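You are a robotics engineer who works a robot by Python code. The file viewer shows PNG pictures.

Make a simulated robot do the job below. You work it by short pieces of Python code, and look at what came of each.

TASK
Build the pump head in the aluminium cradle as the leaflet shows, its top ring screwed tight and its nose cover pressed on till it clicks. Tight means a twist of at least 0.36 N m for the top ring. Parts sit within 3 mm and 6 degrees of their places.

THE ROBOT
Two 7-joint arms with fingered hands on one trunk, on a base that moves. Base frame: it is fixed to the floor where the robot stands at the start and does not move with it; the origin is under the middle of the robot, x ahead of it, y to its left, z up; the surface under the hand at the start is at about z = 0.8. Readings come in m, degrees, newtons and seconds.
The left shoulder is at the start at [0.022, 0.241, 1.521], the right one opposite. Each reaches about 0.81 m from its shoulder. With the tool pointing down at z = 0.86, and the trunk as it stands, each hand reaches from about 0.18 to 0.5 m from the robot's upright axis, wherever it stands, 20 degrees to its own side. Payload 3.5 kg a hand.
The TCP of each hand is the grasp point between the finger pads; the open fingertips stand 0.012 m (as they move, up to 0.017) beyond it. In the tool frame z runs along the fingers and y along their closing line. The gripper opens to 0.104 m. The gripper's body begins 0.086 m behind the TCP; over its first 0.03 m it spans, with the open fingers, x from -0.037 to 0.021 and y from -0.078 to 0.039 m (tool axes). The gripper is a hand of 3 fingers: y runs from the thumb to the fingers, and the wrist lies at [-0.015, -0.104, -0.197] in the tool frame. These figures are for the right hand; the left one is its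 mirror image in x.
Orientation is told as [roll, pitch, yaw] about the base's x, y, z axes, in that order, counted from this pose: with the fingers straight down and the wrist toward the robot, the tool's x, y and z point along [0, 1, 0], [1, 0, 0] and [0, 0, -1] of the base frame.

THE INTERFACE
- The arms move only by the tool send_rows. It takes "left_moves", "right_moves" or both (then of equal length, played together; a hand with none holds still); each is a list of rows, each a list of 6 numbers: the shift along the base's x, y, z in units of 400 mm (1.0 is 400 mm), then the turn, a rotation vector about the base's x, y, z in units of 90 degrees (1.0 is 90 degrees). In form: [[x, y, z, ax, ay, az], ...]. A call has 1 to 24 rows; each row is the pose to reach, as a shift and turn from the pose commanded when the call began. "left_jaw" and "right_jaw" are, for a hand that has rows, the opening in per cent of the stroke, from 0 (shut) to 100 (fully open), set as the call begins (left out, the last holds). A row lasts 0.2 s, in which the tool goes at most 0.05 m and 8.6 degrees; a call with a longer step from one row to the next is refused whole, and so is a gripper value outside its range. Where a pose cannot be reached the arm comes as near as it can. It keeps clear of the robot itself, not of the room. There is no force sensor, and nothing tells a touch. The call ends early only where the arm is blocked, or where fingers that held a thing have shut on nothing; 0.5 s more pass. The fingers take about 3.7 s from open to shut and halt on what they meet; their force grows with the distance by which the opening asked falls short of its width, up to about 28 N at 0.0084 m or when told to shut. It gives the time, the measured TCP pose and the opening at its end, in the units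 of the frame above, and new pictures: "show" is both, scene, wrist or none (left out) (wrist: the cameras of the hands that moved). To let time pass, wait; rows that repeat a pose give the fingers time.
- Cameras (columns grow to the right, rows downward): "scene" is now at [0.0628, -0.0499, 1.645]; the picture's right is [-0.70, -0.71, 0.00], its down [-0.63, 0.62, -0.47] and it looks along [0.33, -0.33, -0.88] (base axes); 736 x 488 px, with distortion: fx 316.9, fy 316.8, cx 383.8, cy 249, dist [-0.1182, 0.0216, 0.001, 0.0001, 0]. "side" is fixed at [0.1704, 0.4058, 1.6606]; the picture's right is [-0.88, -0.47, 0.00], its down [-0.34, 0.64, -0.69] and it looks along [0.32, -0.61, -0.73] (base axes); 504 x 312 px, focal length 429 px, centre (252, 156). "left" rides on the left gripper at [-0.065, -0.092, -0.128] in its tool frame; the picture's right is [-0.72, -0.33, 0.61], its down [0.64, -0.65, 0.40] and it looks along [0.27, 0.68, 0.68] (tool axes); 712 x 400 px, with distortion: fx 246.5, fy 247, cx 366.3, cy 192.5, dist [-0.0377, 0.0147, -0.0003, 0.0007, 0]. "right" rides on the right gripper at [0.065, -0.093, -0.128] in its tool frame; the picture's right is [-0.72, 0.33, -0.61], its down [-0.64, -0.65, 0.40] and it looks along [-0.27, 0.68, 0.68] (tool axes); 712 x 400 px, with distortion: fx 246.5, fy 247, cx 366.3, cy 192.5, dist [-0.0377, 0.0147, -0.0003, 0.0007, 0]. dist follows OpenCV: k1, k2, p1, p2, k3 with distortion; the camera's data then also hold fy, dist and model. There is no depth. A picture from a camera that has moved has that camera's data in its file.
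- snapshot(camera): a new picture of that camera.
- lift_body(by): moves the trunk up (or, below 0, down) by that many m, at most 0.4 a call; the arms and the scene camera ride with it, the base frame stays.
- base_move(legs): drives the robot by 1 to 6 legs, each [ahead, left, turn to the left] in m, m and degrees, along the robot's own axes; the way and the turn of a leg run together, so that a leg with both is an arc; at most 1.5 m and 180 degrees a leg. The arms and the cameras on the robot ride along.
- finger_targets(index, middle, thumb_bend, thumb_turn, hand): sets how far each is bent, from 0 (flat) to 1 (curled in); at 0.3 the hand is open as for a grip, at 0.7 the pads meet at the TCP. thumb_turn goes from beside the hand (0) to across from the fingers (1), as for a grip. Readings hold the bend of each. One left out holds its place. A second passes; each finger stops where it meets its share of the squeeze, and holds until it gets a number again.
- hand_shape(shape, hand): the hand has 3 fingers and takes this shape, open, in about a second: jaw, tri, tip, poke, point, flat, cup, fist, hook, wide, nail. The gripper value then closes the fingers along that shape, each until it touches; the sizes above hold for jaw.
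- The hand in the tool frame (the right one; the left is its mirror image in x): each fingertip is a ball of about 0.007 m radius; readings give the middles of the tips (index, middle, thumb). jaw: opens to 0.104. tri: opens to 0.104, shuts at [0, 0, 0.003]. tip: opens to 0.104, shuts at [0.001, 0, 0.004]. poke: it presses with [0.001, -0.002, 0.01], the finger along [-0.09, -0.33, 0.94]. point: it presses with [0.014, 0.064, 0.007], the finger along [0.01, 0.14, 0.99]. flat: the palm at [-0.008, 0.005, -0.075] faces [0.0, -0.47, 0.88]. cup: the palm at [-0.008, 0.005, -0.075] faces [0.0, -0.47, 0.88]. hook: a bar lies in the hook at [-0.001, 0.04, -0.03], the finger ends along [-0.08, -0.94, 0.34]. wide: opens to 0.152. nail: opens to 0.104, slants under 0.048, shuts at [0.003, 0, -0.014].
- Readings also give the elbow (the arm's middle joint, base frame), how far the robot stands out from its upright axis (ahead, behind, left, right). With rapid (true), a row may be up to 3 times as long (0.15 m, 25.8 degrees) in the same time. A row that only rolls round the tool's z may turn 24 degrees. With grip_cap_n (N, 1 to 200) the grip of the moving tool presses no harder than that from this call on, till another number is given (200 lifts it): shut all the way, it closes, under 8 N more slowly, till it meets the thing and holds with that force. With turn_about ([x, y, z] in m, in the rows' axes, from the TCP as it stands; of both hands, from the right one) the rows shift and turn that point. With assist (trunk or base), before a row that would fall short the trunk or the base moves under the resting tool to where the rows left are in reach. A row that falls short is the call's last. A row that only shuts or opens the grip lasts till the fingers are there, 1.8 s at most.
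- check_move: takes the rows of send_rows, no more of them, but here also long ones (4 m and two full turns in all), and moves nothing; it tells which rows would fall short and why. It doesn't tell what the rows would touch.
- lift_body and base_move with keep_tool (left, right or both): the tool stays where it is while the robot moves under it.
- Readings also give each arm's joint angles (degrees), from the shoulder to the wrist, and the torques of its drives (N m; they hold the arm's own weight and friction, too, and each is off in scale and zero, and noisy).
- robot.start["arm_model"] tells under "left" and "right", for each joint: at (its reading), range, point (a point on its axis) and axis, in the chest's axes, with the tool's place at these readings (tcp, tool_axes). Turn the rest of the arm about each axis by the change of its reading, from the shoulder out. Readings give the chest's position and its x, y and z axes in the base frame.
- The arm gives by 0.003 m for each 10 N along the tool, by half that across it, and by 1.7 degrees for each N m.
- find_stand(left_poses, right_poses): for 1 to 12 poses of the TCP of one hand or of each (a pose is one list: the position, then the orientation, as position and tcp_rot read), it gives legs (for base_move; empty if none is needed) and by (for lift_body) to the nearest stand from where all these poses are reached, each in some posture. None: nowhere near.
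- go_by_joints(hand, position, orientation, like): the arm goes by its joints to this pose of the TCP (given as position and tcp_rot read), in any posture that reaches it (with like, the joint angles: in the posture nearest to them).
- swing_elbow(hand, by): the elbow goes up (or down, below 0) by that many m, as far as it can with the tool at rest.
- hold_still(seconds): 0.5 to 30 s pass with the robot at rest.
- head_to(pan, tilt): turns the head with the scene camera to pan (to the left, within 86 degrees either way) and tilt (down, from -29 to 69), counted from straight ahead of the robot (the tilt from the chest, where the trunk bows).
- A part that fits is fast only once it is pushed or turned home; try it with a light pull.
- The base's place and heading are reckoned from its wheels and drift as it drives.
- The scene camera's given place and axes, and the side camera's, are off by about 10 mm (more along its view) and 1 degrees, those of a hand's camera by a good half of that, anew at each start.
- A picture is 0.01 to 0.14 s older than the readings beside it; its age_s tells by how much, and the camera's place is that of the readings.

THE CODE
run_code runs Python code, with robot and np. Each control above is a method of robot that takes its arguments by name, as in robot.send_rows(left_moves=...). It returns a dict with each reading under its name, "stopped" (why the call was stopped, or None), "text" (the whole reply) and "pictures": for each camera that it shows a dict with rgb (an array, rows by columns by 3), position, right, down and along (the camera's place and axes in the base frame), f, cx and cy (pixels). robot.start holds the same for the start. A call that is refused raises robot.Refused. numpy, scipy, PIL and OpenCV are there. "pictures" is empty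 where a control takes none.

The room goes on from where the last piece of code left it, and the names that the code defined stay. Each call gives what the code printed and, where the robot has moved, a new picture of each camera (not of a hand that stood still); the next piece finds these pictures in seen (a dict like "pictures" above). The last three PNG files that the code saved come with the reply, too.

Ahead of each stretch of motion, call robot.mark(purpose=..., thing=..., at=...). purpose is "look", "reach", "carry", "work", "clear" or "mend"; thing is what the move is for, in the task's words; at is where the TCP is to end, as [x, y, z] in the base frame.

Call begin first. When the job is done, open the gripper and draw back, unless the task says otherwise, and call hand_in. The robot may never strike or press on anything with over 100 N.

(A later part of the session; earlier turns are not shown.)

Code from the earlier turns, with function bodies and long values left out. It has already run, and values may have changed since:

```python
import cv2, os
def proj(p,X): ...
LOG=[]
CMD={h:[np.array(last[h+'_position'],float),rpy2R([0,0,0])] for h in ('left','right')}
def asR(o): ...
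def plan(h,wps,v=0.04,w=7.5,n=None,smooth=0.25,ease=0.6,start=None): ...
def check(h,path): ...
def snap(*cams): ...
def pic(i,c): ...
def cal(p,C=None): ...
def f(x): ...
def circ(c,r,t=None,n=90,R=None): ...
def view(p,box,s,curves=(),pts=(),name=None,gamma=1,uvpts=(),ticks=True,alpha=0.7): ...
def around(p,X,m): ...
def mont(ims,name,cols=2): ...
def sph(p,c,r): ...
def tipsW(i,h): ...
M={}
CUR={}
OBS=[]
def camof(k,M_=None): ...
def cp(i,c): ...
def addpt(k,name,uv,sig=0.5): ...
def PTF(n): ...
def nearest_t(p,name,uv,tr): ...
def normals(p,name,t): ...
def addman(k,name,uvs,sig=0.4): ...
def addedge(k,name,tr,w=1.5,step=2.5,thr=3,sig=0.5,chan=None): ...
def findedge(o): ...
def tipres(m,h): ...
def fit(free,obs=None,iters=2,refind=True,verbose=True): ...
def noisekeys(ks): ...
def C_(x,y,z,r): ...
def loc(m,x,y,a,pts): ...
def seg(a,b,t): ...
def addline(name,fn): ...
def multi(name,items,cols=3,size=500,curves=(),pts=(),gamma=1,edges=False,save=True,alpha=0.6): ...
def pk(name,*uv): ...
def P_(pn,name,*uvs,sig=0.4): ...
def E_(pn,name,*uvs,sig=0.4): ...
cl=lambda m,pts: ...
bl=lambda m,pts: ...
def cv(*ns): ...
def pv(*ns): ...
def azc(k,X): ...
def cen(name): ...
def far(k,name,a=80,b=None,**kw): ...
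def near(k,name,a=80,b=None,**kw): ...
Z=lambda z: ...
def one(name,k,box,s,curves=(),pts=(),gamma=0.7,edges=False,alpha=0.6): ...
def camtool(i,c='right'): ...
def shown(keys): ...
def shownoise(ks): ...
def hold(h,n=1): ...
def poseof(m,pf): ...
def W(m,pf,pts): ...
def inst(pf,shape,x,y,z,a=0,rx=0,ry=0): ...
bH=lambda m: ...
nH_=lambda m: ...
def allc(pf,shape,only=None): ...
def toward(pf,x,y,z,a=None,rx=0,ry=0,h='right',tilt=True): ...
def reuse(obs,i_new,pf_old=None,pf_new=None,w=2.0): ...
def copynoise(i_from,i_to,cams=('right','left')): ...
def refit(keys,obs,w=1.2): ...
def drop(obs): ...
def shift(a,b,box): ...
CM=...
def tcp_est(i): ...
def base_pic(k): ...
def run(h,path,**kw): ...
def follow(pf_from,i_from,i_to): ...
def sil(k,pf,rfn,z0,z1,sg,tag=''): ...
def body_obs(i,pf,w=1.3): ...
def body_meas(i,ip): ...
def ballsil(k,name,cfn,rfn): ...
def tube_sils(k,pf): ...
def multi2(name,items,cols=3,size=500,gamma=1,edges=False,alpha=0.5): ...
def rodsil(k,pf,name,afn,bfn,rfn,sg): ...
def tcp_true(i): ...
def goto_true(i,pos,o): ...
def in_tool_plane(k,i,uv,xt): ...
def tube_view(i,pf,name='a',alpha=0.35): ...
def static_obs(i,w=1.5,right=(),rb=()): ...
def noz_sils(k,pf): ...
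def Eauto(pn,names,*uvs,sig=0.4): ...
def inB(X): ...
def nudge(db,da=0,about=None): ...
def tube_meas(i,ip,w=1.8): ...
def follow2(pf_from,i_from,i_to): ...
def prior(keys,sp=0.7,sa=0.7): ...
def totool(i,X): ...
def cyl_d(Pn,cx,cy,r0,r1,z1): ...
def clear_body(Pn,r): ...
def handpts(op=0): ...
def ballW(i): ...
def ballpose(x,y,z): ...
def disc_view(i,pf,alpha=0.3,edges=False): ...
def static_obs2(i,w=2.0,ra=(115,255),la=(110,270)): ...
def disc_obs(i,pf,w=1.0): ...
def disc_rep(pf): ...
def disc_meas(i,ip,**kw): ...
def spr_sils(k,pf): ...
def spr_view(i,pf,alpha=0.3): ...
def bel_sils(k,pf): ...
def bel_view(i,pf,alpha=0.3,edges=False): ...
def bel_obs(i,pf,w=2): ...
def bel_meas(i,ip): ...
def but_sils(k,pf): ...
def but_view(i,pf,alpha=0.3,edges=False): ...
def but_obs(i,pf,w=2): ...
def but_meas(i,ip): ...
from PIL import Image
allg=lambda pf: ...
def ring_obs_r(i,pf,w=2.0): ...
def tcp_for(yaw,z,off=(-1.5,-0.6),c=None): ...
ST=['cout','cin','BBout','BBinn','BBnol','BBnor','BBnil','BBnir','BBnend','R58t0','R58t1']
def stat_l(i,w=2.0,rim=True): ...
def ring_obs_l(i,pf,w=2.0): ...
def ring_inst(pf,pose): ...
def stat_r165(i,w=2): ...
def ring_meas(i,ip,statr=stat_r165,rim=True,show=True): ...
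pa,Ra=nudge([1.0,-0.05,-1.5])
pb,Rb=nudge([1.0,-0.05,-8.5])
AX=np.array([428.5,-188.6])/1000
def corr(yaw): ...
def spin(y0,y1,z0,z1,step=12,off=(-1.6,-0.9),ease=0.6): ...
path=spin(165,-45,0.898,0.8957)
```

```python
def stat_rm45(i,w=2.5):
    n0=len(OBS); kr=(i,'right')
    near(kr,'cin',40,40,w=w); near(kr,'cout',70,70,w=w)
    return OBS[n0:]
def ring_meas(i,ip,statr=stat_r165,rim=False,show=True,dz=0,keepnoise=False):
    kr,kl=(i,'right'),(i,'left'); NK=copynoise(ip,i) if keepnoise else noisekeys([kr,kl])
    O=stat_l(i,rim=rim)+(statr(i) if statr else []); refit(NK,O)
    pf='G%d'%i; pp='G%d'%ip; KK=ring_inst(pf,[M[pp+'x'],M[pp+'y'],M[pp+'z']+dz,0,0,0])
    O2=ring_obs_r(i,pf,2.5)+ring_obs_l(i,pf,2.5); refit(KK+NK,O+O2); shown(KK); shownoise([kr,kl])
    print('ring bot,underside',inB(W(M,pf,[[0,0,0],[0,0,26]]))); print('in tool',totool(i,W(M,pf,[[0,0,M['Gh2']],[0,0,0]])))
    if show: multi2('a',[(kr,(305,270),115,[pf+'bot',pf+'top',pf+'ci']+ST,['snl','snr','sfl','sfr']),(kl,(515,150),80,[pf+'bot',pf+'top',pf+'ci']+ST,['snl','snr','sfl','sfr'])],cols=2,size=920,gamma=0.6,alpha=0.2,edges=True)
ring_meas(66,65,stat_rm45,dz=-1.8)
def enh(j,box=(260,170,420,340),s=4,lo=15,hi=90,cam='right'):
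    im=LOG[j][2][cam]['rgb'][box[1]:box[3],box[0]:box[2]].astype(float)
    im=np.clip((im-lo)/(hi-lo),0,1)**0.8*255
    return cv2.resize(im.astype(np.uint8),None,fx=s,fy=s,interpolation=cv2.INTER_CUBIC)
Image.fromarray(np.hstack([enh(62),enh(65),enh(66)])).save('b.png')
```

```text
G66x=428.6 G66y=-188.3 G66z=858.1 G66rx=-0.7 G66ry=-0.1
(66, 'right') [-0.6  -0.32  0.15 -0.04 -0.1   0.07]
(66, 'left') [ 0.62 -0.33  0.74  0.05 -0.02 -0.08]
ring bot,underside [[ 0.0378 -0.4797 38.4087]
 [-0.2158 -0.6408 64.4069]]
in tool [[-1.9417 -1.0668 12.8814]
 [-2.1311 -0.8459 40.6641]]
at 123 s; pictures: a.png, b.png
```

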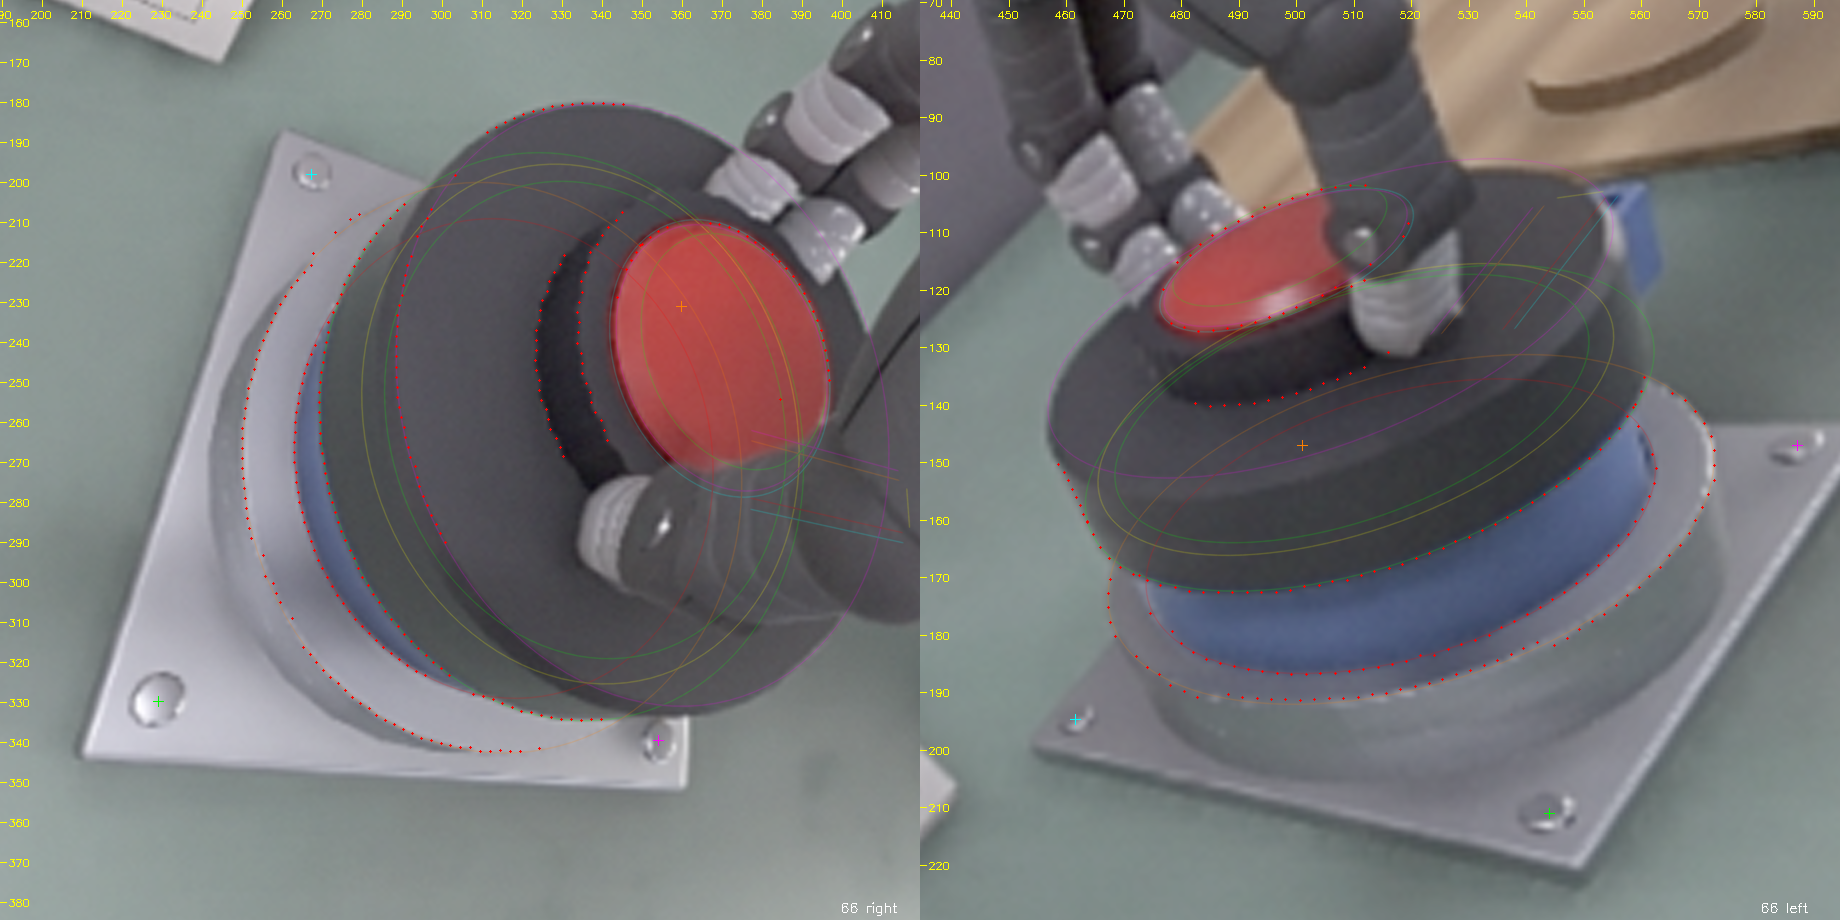

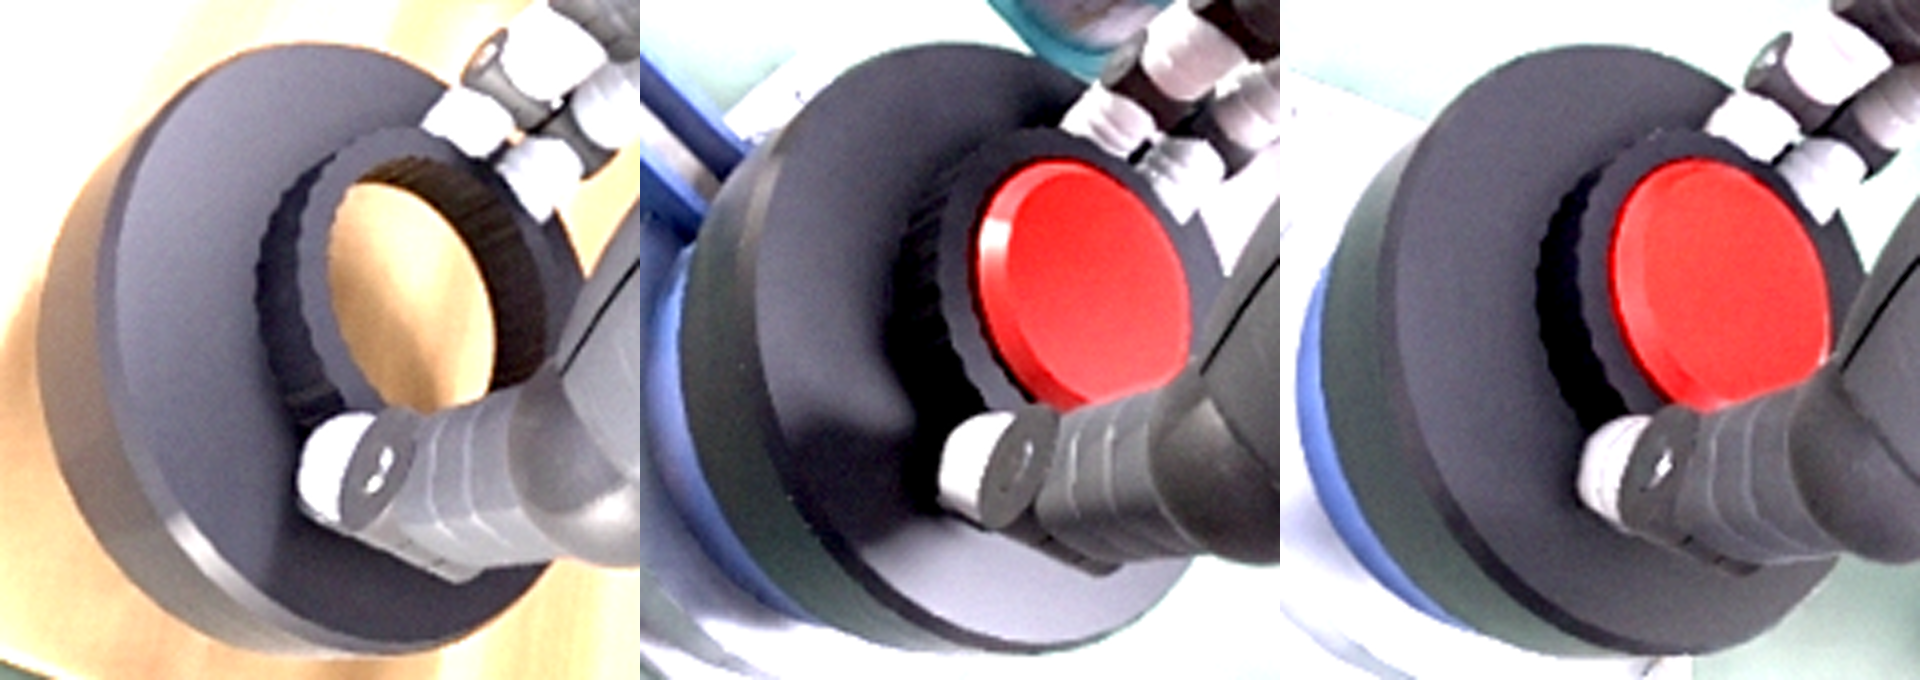

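```python
L0=np.array([0.5307,-0.1415,0.8047]); Lu=np.array([0.6712,-0.203,1.0606])-L0; Lu/=np.linalg.norm(Lu)
Ll=np.array([0.088,0.203,0]); Ll-=Lu*(Ll@Lu); Ll/=np.linalg.norm(Ll)
def rect(k,a0,a1,b0,b1,s=6):
    aa=np.arange(a1,a0,-1/s); bb_=np.arange(b1,b0,-1/s); A,B=np.meshgrid(aa,bb_)
    X=L0+(A.ravel()[:,None]*Ll+B.ravel()[:,None]*Lu)/1000
    p=camof(k); uv=proj(p,X).astype(np.float32)
    return cv2.remap(p['rgb'],uv[:,0].reshape(A.shape),uv[:,1].reshape(A.shape),cv2.INTER_CUBIC)
js=[16,20,25,26,28,33,37,44,51,55,58,66]
ims=[rect((j,'right'),0,290,0,100,s=2) for j in js]
Image.fromarray(np.vstack([np.hstack(ims[r*3:r*3+3]) for r in range(4)])).save('a.png')
Image.fromarray(rect((66,'left'),0,290,0,100,s=6)).save('b.png')
```

```text
at 123 s; pictures: a.png, b.png
```

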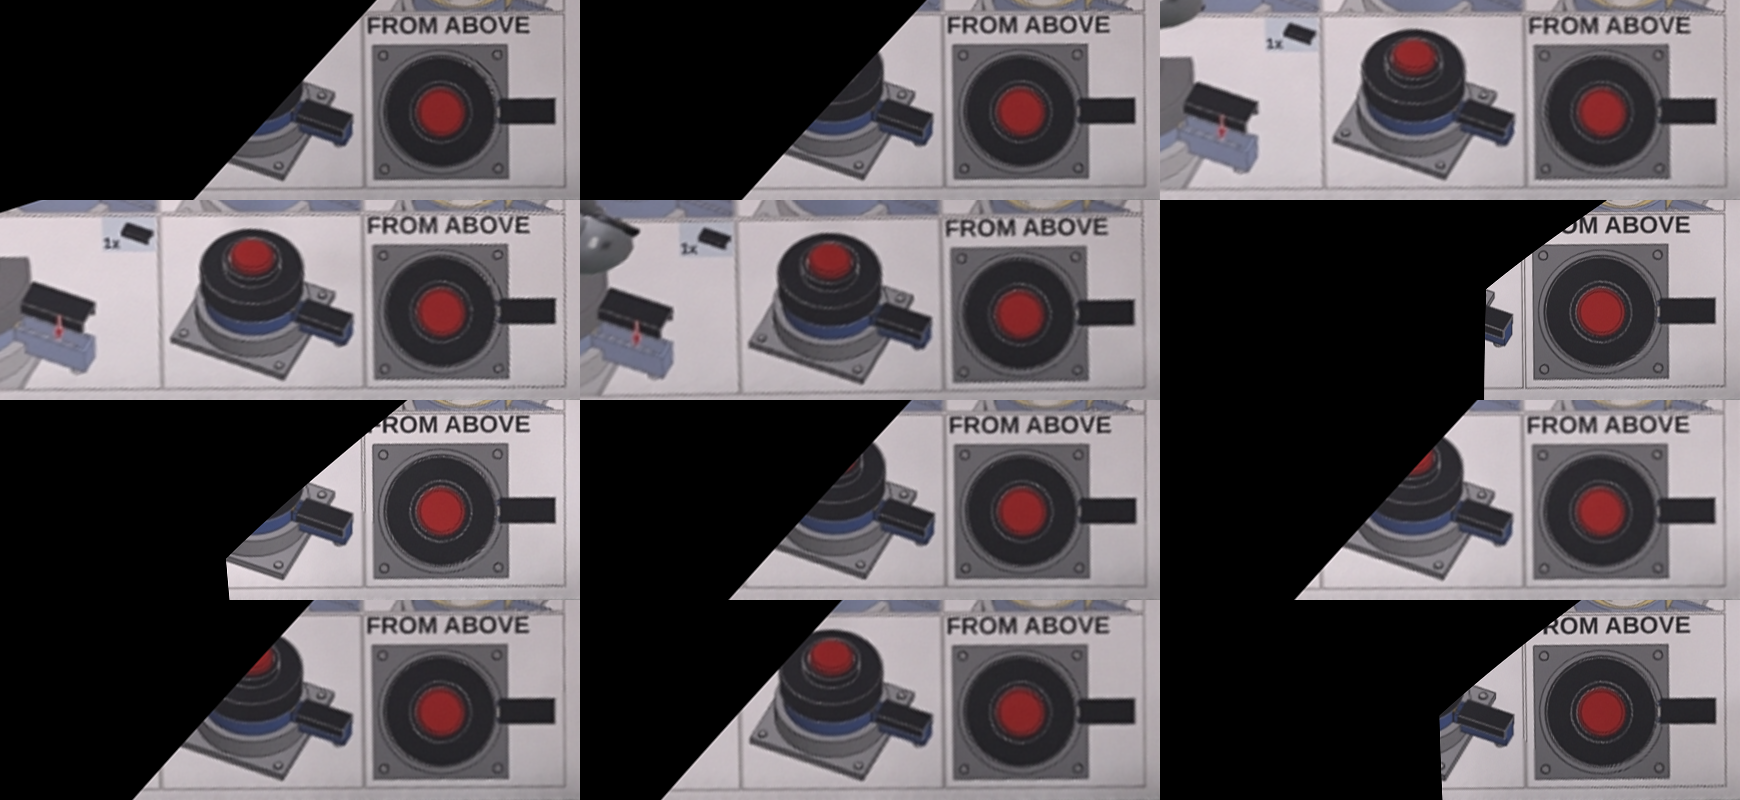

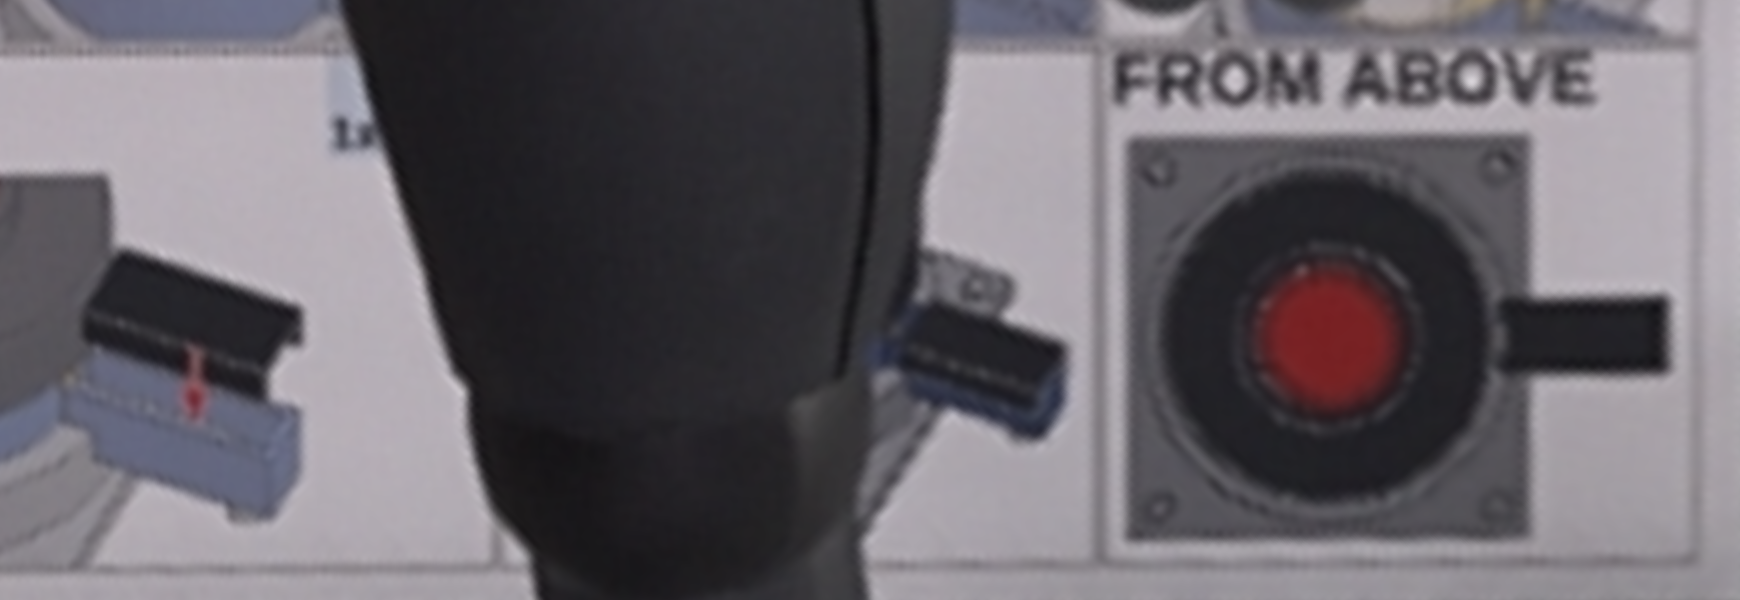

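```python
def g_(im,g=0.6): return (255*(im/255.)**g).astype(np.uint8)
def align_avg(js,box,s):
    ref=rect((js[0],'right'),*box,s=s); acc=ref.astype(float); wsum=(ref.sum(2)>0).astype(float)
    for j in js[1:]:
        im=rect((j,'right'),*box,s=s); mk=cv2.erode((im.sum(2)>0).astype(np.uint8),np.ones((21,21),np.uint8))
        Wm=np.eye(2,3,dtype=np.float32)
        try:
            _,Wm=cv2.findTransformECC(cv2.cvtColor(ref,cv2.COLOR_RGB2GRAY),cv2.cvtColor(im,cv2.COLOR_RGB2GRAY),Wm,cv2.MOTION_AFFINE,(3,60,1e-5),mk,9)
        except Exception as e: print(j,'fail'); continue
        im2=cv2.warpAffine(im,Wm,ref.shape[1::-1],flags=cv2.INTER_LINEAR+cv2.WARP_INVERSE_MAP); m2=cv2.warpAffine(mk,Wm,ref.shape[1::-1],flags=cv2.INTER_NEAREST+cv2.WARP_INVERSE_MAP)
        acc+=im2*m2[...,None]; wsum+=m2
    o=acc/np.maximum(wsum,1)[...,None]; o=o+1.0*(o-cv2.GaussianBlur(o,(0,0),s*0.8))
    return np.clip(o,0,255).astype(np.uint8)
FIN=align_avg([58,25,26,28,55,48,51,44,41],(108,210,4,92),10)
Image.fromarray(g_(FIN)).save('a.png')
TOP=align_avg([66,33,34,35,36,37],(6,108,4,84),10)
Image.fromarray(g_(TOP)).save('b.png')
```

```text
at 123 s; pictures: a.png, b.png
```

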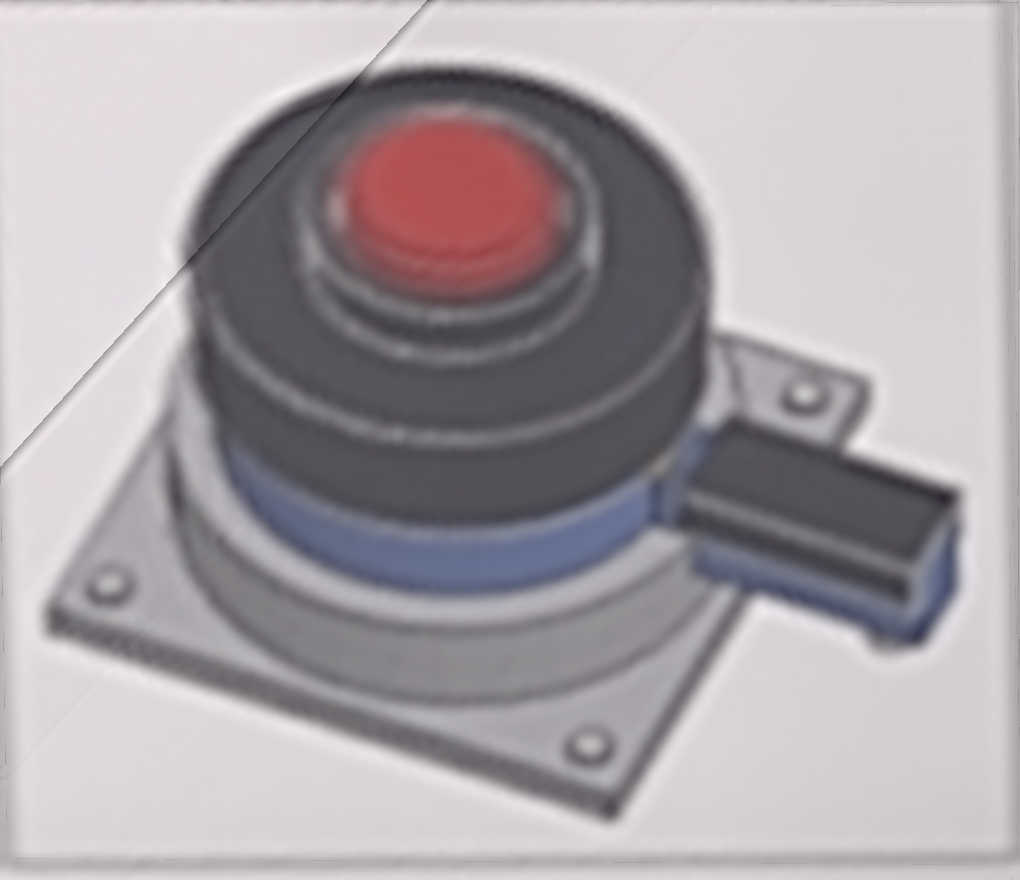

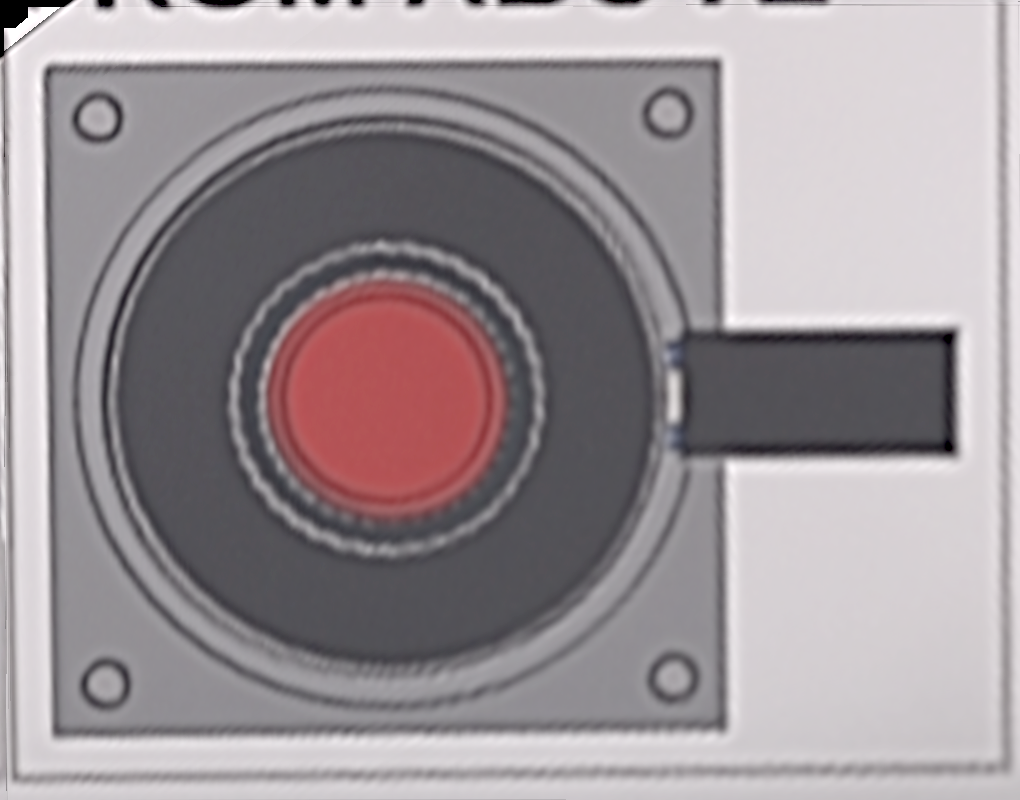

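```python
from scipy.optimize import least_squares
S={n:inB(CUR[n](M))[0] for n in('snl','snr','sfl','sfr')}; print(S, inB(CUR['cout'](M,np.array([0.]))),inB(CUR['cbot'](M,np.array([0.]))))
sz=S['snl'][2]; sh=np.mean([abs(v[:2]).mean() for v in S.values()]); cb=inB(CUR['cbot'](M,np.array([0.])))[0][2]
def lproj(X,q):
    az,el,sc,u0,v0,iv,asp,sk=q[:8]; az,el=np.radians([az,el])
    d=np.array([np.cos(el)*np.cos(az),np.cos(el)*np.sin(az),np.sin(el)]); r=np.array([-np.sin(az),np.cos(az),0]); up=np.cross(d,r)
    X=np.atleast_2d(X)-[10,0,25]; f=1/(1-iv*1e-3*(X@d))
    a,b=sc*f*(X@r),-sc*f*(X@up)*asp
    return np.c_[u0+a+sk*b,v0+b-sk*a]
tt=np.radians(np.arange(0,360,0.25))
C=lambda r,z:np.c_[r*np.cos(tt),r*np.sin(tt),z+0*tt]
def curves(q):
    zr=q[8]; zb=q[9]
    return dict(cout=C(59.8,10.7),cin=C(50.1,10.7),cbot=C(59.8,cb),bot=C(54.9,zr),mid=C(54,zr+26.2),top=C(53.1,zr+27.8),sk=C(54.9,zr+24.6),nk=C(29.6,zr+27.8),co=C(29.6,zr+40.85),bt=C(20.3,zb))
pts=dict(cout=[(450,630),(300,597),(600,600),(166,420),(738,385)],cin=[(450,596),(320,567),(590,567)],cbot=[(450,706),(300,673),(600,676)],bot=[(450,528),(320,502),(580,503)],mid=[(450,440),(300,408),(600,405)],top=[(450,66)],sk=[(184,260),(712,265)],nk=[(450,357),(400,351)],co=[(450,318),(305,235),(593,235),(450,110)],bt=[(450,258),(450,118)])
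def res(q):
    cs=curves(q); r=list((lproj([[-sh,-sh,sz],[sh,-sh,sz],[sh,sh,sz]],q)-[(110,583),(590,743),(803,394)]).ravel())
    for n,ps in pts.items():
        uv=lproj(cs[n],q); c=uv.mean(0)
        for p in ps:
            d=np.linalg.norm(uv-p,axis=1); j=d.argmin(); t=uv[(j+1)%len(uv)]-uv[j-1]; t/=np.linalg.norm(t); r.append(t[0]*(p[1]-uv[j,1])-t[1]*(p[0]-uv[j,0]))
    return np.r_[r,(q[6]-1)*200]
sol=least_squares(res,[-65,45,4.8,490,380,0.5,1,0.0,34,82],loss='soft_l1',f_scale=2); q=sol.x; print(q.round(2),np.round(sol.fun,1))
im=g_(FIN).copy()
for n,c in curves(q).items(): cv2.polylines(im,[np.round(lproj(c,q)).astype(np.int32)],True,(0,255,0),1,cv2.LINE_AA)
box=lambda x0,x1,y,z:[[x0,-y,z],[x1,-y,z],[x1,y,z],[x0,y,z]]
for b,col in((box(50,110.9,9.3,22.8),(255,0,255)),(box(57.9,110.9,12.1,25),(255,255,0))): cv2.polylines(im,[np.round(lproj(b,q)).astype(np.int32)],True,col,1,cv2.LINE_AA)
Image.fromarray(im).save('a.png'); QL=q
```

```text
{'snl': array([-54.8373, -55.2354, -12.3627]), 'snr': array([ 55.1318, -55.9264, -12.3627]), 'sfl': array([-54.1463,  54.7338, -12.3627]), 'sfr': array([ 55.8228,  54.0428, -12.3627])} [[-22.3946  54.68    10.7163]] [[-22.3946  54.68   -14.3093]]
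[-64.98  48.83   4.79 497.2  392.19   0.02   0.96   0.02  38.75  87.63] [-2.4  8.  -1.8  0.2  0.7 -1.5  0.3 -1.3  0.5  2.   1.   0.1 -0.3  2.5  0.5 -0.5  0.1  0.5 -0.7  0.6 -4.7 -2.6 -3.6  1.8  4.  -2.3  2.   2.3  2.7  6.   4.6
 -0.4 -0.5 -0.5 -7.5]
at 123 s; pictures: a.png
```

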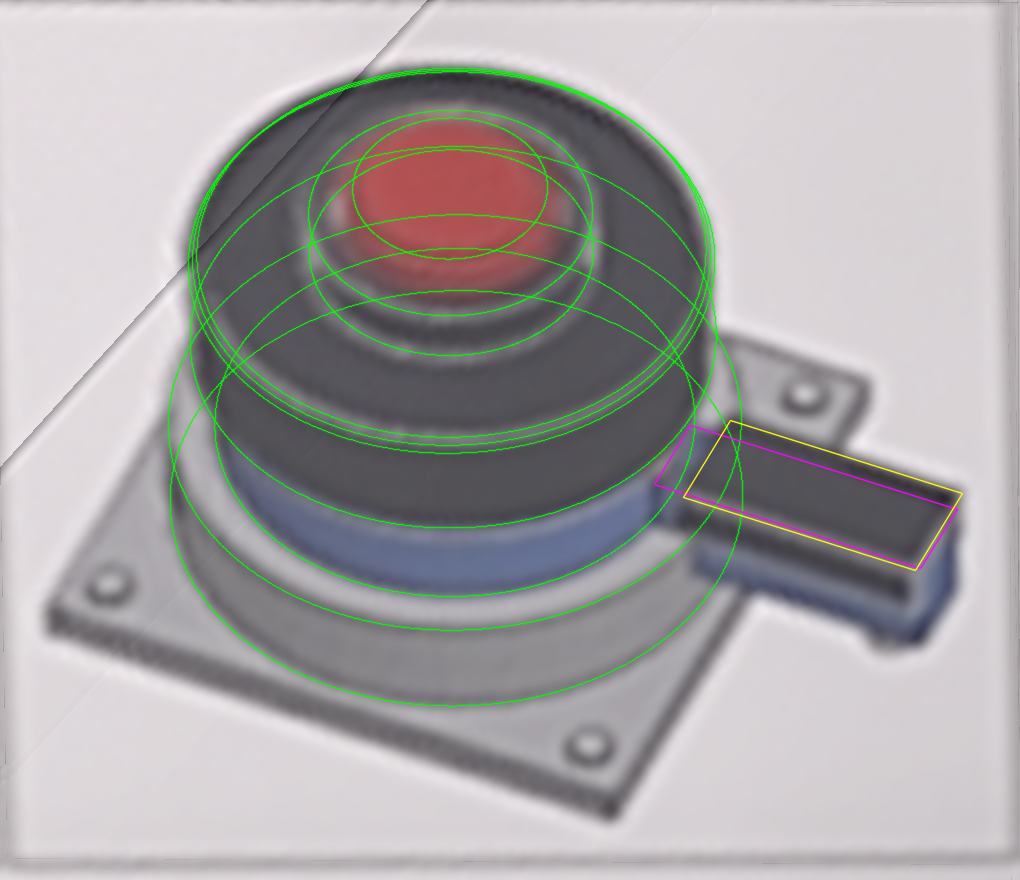

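```python
def pres(k,a,b):
    p=camof(k); X=L0+(np.array([[a,b],[a+1,b],[a,b+1],[a-30,b-25],[a+30,b-25],[a-30,b+25],[a+30,b+25]])@np.array([Ll,Lu]))/1000
    if ((X-p['position'])@p['along']).min()<0.03: return 0
    uv=proj(p,X); H,Wd=p['rgb'].shape[:2]
    if uv.min()<0 or uv[:,0].max()>Wd or uv[:,1].max()>H: return 0
    return np.sqrt(abs(np.linalg.det(uv[1:3]-uv[0])))
KS=[(j,c) for j in range(len(LOG)) for c in LOG[j][2]]
PANELS={n:(57+100*(3-(n-1)%4),49+86*(2-(n-1)//4)) for n in range(1,13)}
for n,(a,b) in PANELS.items():
    r=sorted([(round(pres(k,a,b),2),k) for k in KS if not(k[1]=='left' and 12<k[0]<66)],reverse=True)[:9]; print(n,[(float(x),'%d%s'%(k[0],k[1][:2])) for x,k in r])
ims=[rect(k,0,410,0,300,s=1.5) for k in[(0,'left'),(1,'left'),(2,'left'),(66,'left'),(25,'right'),(59,'scene')]]
Image.fromarray(np.vstack([np.hstack(ims[r*3:r*3+3]) for r in range(2)])).save('a.png')
print({k:round(float(v),1) for k,v in M.items() if not(k[0]=='n' and k[1].isdigit()) and not any(ch.isdigit() for ch in k[1:3]) or k[0] in 'dsw'})
```

```text
1 [(0.89, '66le'), (0.89, '12le'), (0.89, '11le'), (0.89, '10le'), (0.89, '9le'), (0.89, '8le'), (0.89, '7le'), (0.89, '6le'), (0.89, '5le')]
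2 [(0.79, '66le'), (0.79, '12le'), (0.79, '11le'), (0.79, '9le'), (0.79, '8le'), (0.79, '6le'), (0.79, '5le'), (0.79, '3le'), (0.78, '10le')]
3 [(0.77, '11ri'), (0.71, '66le'), (0.71, '12le'), (0.71, '11le'), (0.71, '10le'), (0.71, '9le'), (0.71, '8le'), (0.71, '7le'), (0.71, '6le')]
4 [(0.64, '66le'), (0.64, '12le'), (0.64, '11le'), (0.64, '10le'), (0.64, '9le'), (0.64, '8le'), (0.64, '7le'), (0.64, '6le'), (0.64, '5le')]
5 [(0.92, '66le'), (0.91, '12le'), (0.91, '11le'), (0.91, '10le'), (0.91, '9le'), (0.91, '8le'), (0.91, '7le'), (0.91, '6le'), (0.91, '5le')]
6 [(0.81, '66le'), (0.81, '12le'), (0.81, '11le'), (0.81, '10le'), (0.81, '9le'), (0.81, '8le'), (0.81, '7le'), (0.81, '6le'), (0.81, '5le')]
7 [(0.73, '66le'), (0.73, '12le'), (0.73, '11le'), (0.73, '10le'), (0.73, '9le'), (0.73, '8le'), (0.73, '7le'), (0.73, '6le'), (0.73, '5le')]
8 [(1.07, '10ri'), (1.03, '9ri'), (1.01, '25ri'), (1.01, '8ri'), (1.0, '7ri'), (0.98, '28ri'), (0.97, '58ri'), (0.84, '11ri'), (0.66, '66le')]
9 [(0.51, '66sc'), (0.51, '63sc'), (0.51, '59sc'), (0.51, '58sc'), (0.51, '55sc'), (0.51, '52sc'), (0.51, '51sc'), (0.51, '48sc'), (0.51, '45sc')]
10 [(0.89, '26ri'), (0.87, '28ri'), (0.86, '25ri'), (0.84, '66le'), (0.83, '12le'), (0.83, '11le'), (0.83, '10le'), (0.83, '9le'), (0.83, '8le')]
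11 [(0.92, '26ri'), (0.88, '25ri'), (0.87, '28ri'), (0.75, '66le'), (0.75, '12le'), (0.75, '11le'), (0.75, '10le'), (0.75, '9le'), (0.75, '8le')]
12 [(1.66, '35ri'), (1.61, '33ri'), (1.58, '34ri'), (1.42, '66ri'), (1.29, '37ri'), (1.07, '43ri'), (1.07, '17ri'), (1.06, '50ri'), (1.05, '49ri')]
{'left0': -1.1, 'left1': -2.6, 'left2': -5.5, 'left3': -0.2, 'left4': 0.2, 'left5': -0.7, 'right0': -5.0, 'right1': 2.7, 'right2': -0.8, 'right3': -0.6, 'right4': -0.2, 'right5': 0.4, 'scene0': -0.6, 'scene1': 0.9, 'scene2': 28.0, 'scene3': 0.4, 'scene4': -0.7, 'scene5': -0.4, 'side0': 0.8, 'side1': -6.8, 'side2': 9.6, 'side3': 0.1, 'side4': -0.1, 'side5': -0.3, 'A_x': 554.1, 'A_y': -451.1, 'A_z': 803.5, 'B_x': 261.7, 'B_y': -326.6, 'B_z': 803.0, 'C_x': 437.4, 'C_y': -723.4, 'C_z': 812.3, 'ball_x': 361.9, 'ball_y': -522.7, 'ball_z': 813.7, 'fl_x': 510.6, 'fl_y': -155.4, 'fl_z': 807.0, 'fr_x': 463.3, 'fr_y': -272.1, 'fr_z': 802.7, 'lc_x': 531.1, 'lc_y': -143.8, 'lc_z': 803.1, 'nl_x': 395.0, 'nl_y': -106.3, 'nl_z': 806.3, 'nr_x': 344.8, 'nr_y': -223.3, 'nr_z': 808.9, 'red_x': 578.8, 'red_y': -86.3, 'red_z': 841.9, 's1_x': 268.0, 's1_y': -340.2, 's1_z': 807.7, 's2_x': 433.1, 's2_y': -712.7, 's2_z': 805.2, 'cx': 428.3, 'cy': -188.7, 'ca': -112.9, 'cz': 830.4, 'cri': 50.6, 'cro': 59.8, 'cfz': 818.3, 'cpz': 805.4, 'cph': 63.9, 'tz': 800.1, 'bx': 555.3, 'by': -358.8, 'bz': 843.0, 'bro': 49.8, 'bri': 45.9, 'ba': 74.8, 'cs': 55.0, 'csz': 807.3, 'cnw': 10.9, 'nL': 110.9, 'nW': 9.3, 'nZ': 822.9, 'yx': 381.5, 'yy': -435.7, 'yz': 820.2, 'yr': 45.2, 'ypz': 836.4, 'ypr': 8.1, 'ya': -29.1, 'ytr': 47.9, 'ytz': 839.6, 'ytw': 7.5, 'ywz': 823.1, 'ywr': 16.4, 'hx': 292.1, 'hy': -381.1, 'hz': 839.8, 'hr': 9.2, 'ta': -113.9, 'tL': 99.4, 'tcz': 828.4, 'sx': 491.1, 'sy': -477.2, 'sz': 833.9, 'sr': 11.0, 'dz':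 807.0, 'wx': 451.0, 'wy': -545.9, 'wz': 838.8, 'wri': 20.2, 'wro': 26.8, 'rx': 398.5, 'ry': -651.2, 'rz': 836.2, 'rr': 22.9, 'rfr': 29.2, 'rfz': 812.4, 'gx': 296.5, 'gy': -592.0, 'gz': 832.7, 'gr': 53.7, 'gcz': 847.8, 'gcr': 29.5, 'gci': 23.5, 'nWi': 6.7, 'nLi': 108.0, 'nH': 91.9, 'bfz': 4.0, 'kz': 5.4, 'kri': 10.0, 'kro': 13.0, 'kx': 0.3, 'ky': -0.3, 'ex': -26.2, 'ey': 0.1, 'ez': 6.7, 'eri': 8.5, 'ero': 10.4, 'pz': 17.8, 'pR': 41.1, 'pa': 135.9, 'slw': 9.0, 'hh': 14.8, 'tzc': 7.0, 'trr': 5.6, 'nzr': 5.4, 'nzb': -11.5, 'BBx': 429.0, 'BBy': -188.5, 'BBz': 819.7, 'BBa': -112.5, 'BBrx': 0.0, 'BBry': 0.0, 'nx': 101.5, 'ballr': 6.0, 'ywo': 19.0, 'ypbz': 820.5, 'yth': 2.5, 'YYx': 428.7, 'YYy': -189.0, 'YYz': 843.2, 'YYa': -113.6, 'YYrx': 0.5, 'YYry': -0.2, 'sH': 27.0, 'SSx': 428.7, 'SSy': -189.0, 'SSz': 843.2, 'SSa': 0.0, 'SSrx': 0.0, 'SSry': 0.0, 'wr2': 29.1, 'wz2': 836.2, 'wz3': 809.6, 'rfb': 810.0, 'WWx': 428.6, 'WWy': -187.9, 'WWz': 843.5, 'WWa': 0.0, 'WWrx': 0.1, 'WWry': 0.1, 'Gr': 54.9, 'Gcr': 29.6, 'Gci': 23.9, 'GGx': 296.1, 'GGy': -592.1, 'GGz': 807.1, 'GGa': 0.0, 'GGrx': 0.0, 'GGry': 0.0}
at 123 s; pictures: a.png
```

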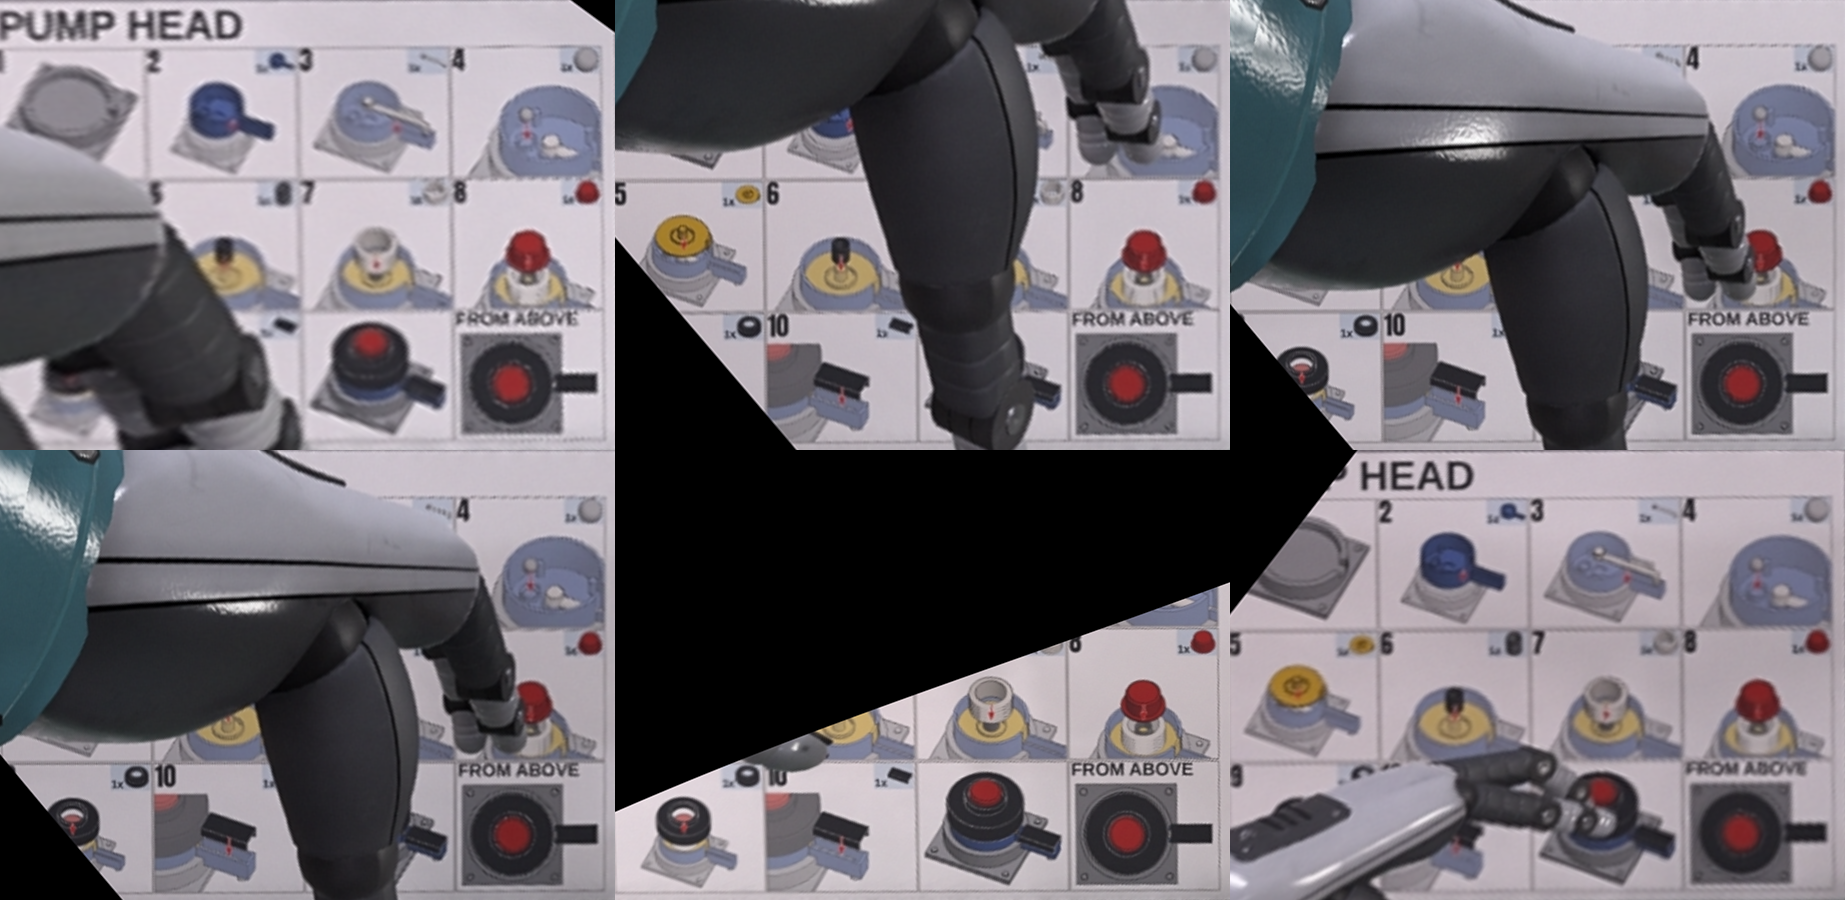

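```python
def align_avg(ks,box,s,sharp=0.8):
    ks=[(k,'right') if isinstance(k,int) else k for k in ks]
    ref=rect(ks[0],*box,s=s); m0=cv2.erode((ref.sum(2)>0).astype(np.uint8),np.ones((21,21),np.uint8)); acc=ref.astype(float)*m0[...,None]; wsum=m0.astype(float)
    for k in ks[1:]:
        im=rect(k,*box,s=s); mk=cv2.erode((im.sum(2)>0).astype(np.uint8),np.ones((31,31),np.uint8))
        Wm=np.eye(2,3,dtype=np.float32)
        try:
            cc,Wm=cv2.findTransformECC(cv2.cvtColor(ref,cv2.COLOR_RGB2GRAY),cv2.cvtColor(im,cv2.COLOR_RGB2GRAY),Wm,cv2.MOTION_AFFINE,(3,60,1e-5),mk*cv2.erode(m0,np.ones((41,41),np.uint8)),9)
        except Exception as e: print(k,'fail'); continue
        if cc<0.93: print(k,'low',cc); continue
        im2=cv2.warpAffine(im,Wm,ref.shape[1::-1],flags=cv2.INTER_LINEAR+cv2.WARP_INVERSE_MAP); m2=cv2.warpAffine(mk,Wm,ref.shape[1::-1],flags=cv2.INTER_NEAREST+cv2.WARP_INVERSE_MAP)
        acc+=im2*m2[...,None]; wsum+=m2
    o=acc/np.maximum(wsum,1)[...,None]; o=o+sharp*(o-cv2.GaussianBlur(o,(0,0),s*0.8))
    return np.clip(o,0,255).astype(np.uint8)
P8=align_avg([25,58,28,10,9,8,7,11],(6,108,90,178),10); Image.fromarray(g_(P8,0.9)).save('a.png')
P7=align_avg([25,28,26],(108,210,90,178),10); Image.fromarray(g_(P7,0.9)).save('b.png')
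P9=align_avg([25,28,26],(210,410,4,92),8); Image.fromarray(g_(P9,0.8)).save('c.png')
```

```text
(10, 'right') low 0.48105571706540023
(9, 'right') fail
(8, 'right') fail
(7, 'right') fail
(11, 'right') fail
(28, 'right') low 0.8317065103350655
at 123 s; pictures: a.png, b.png, c.png
```

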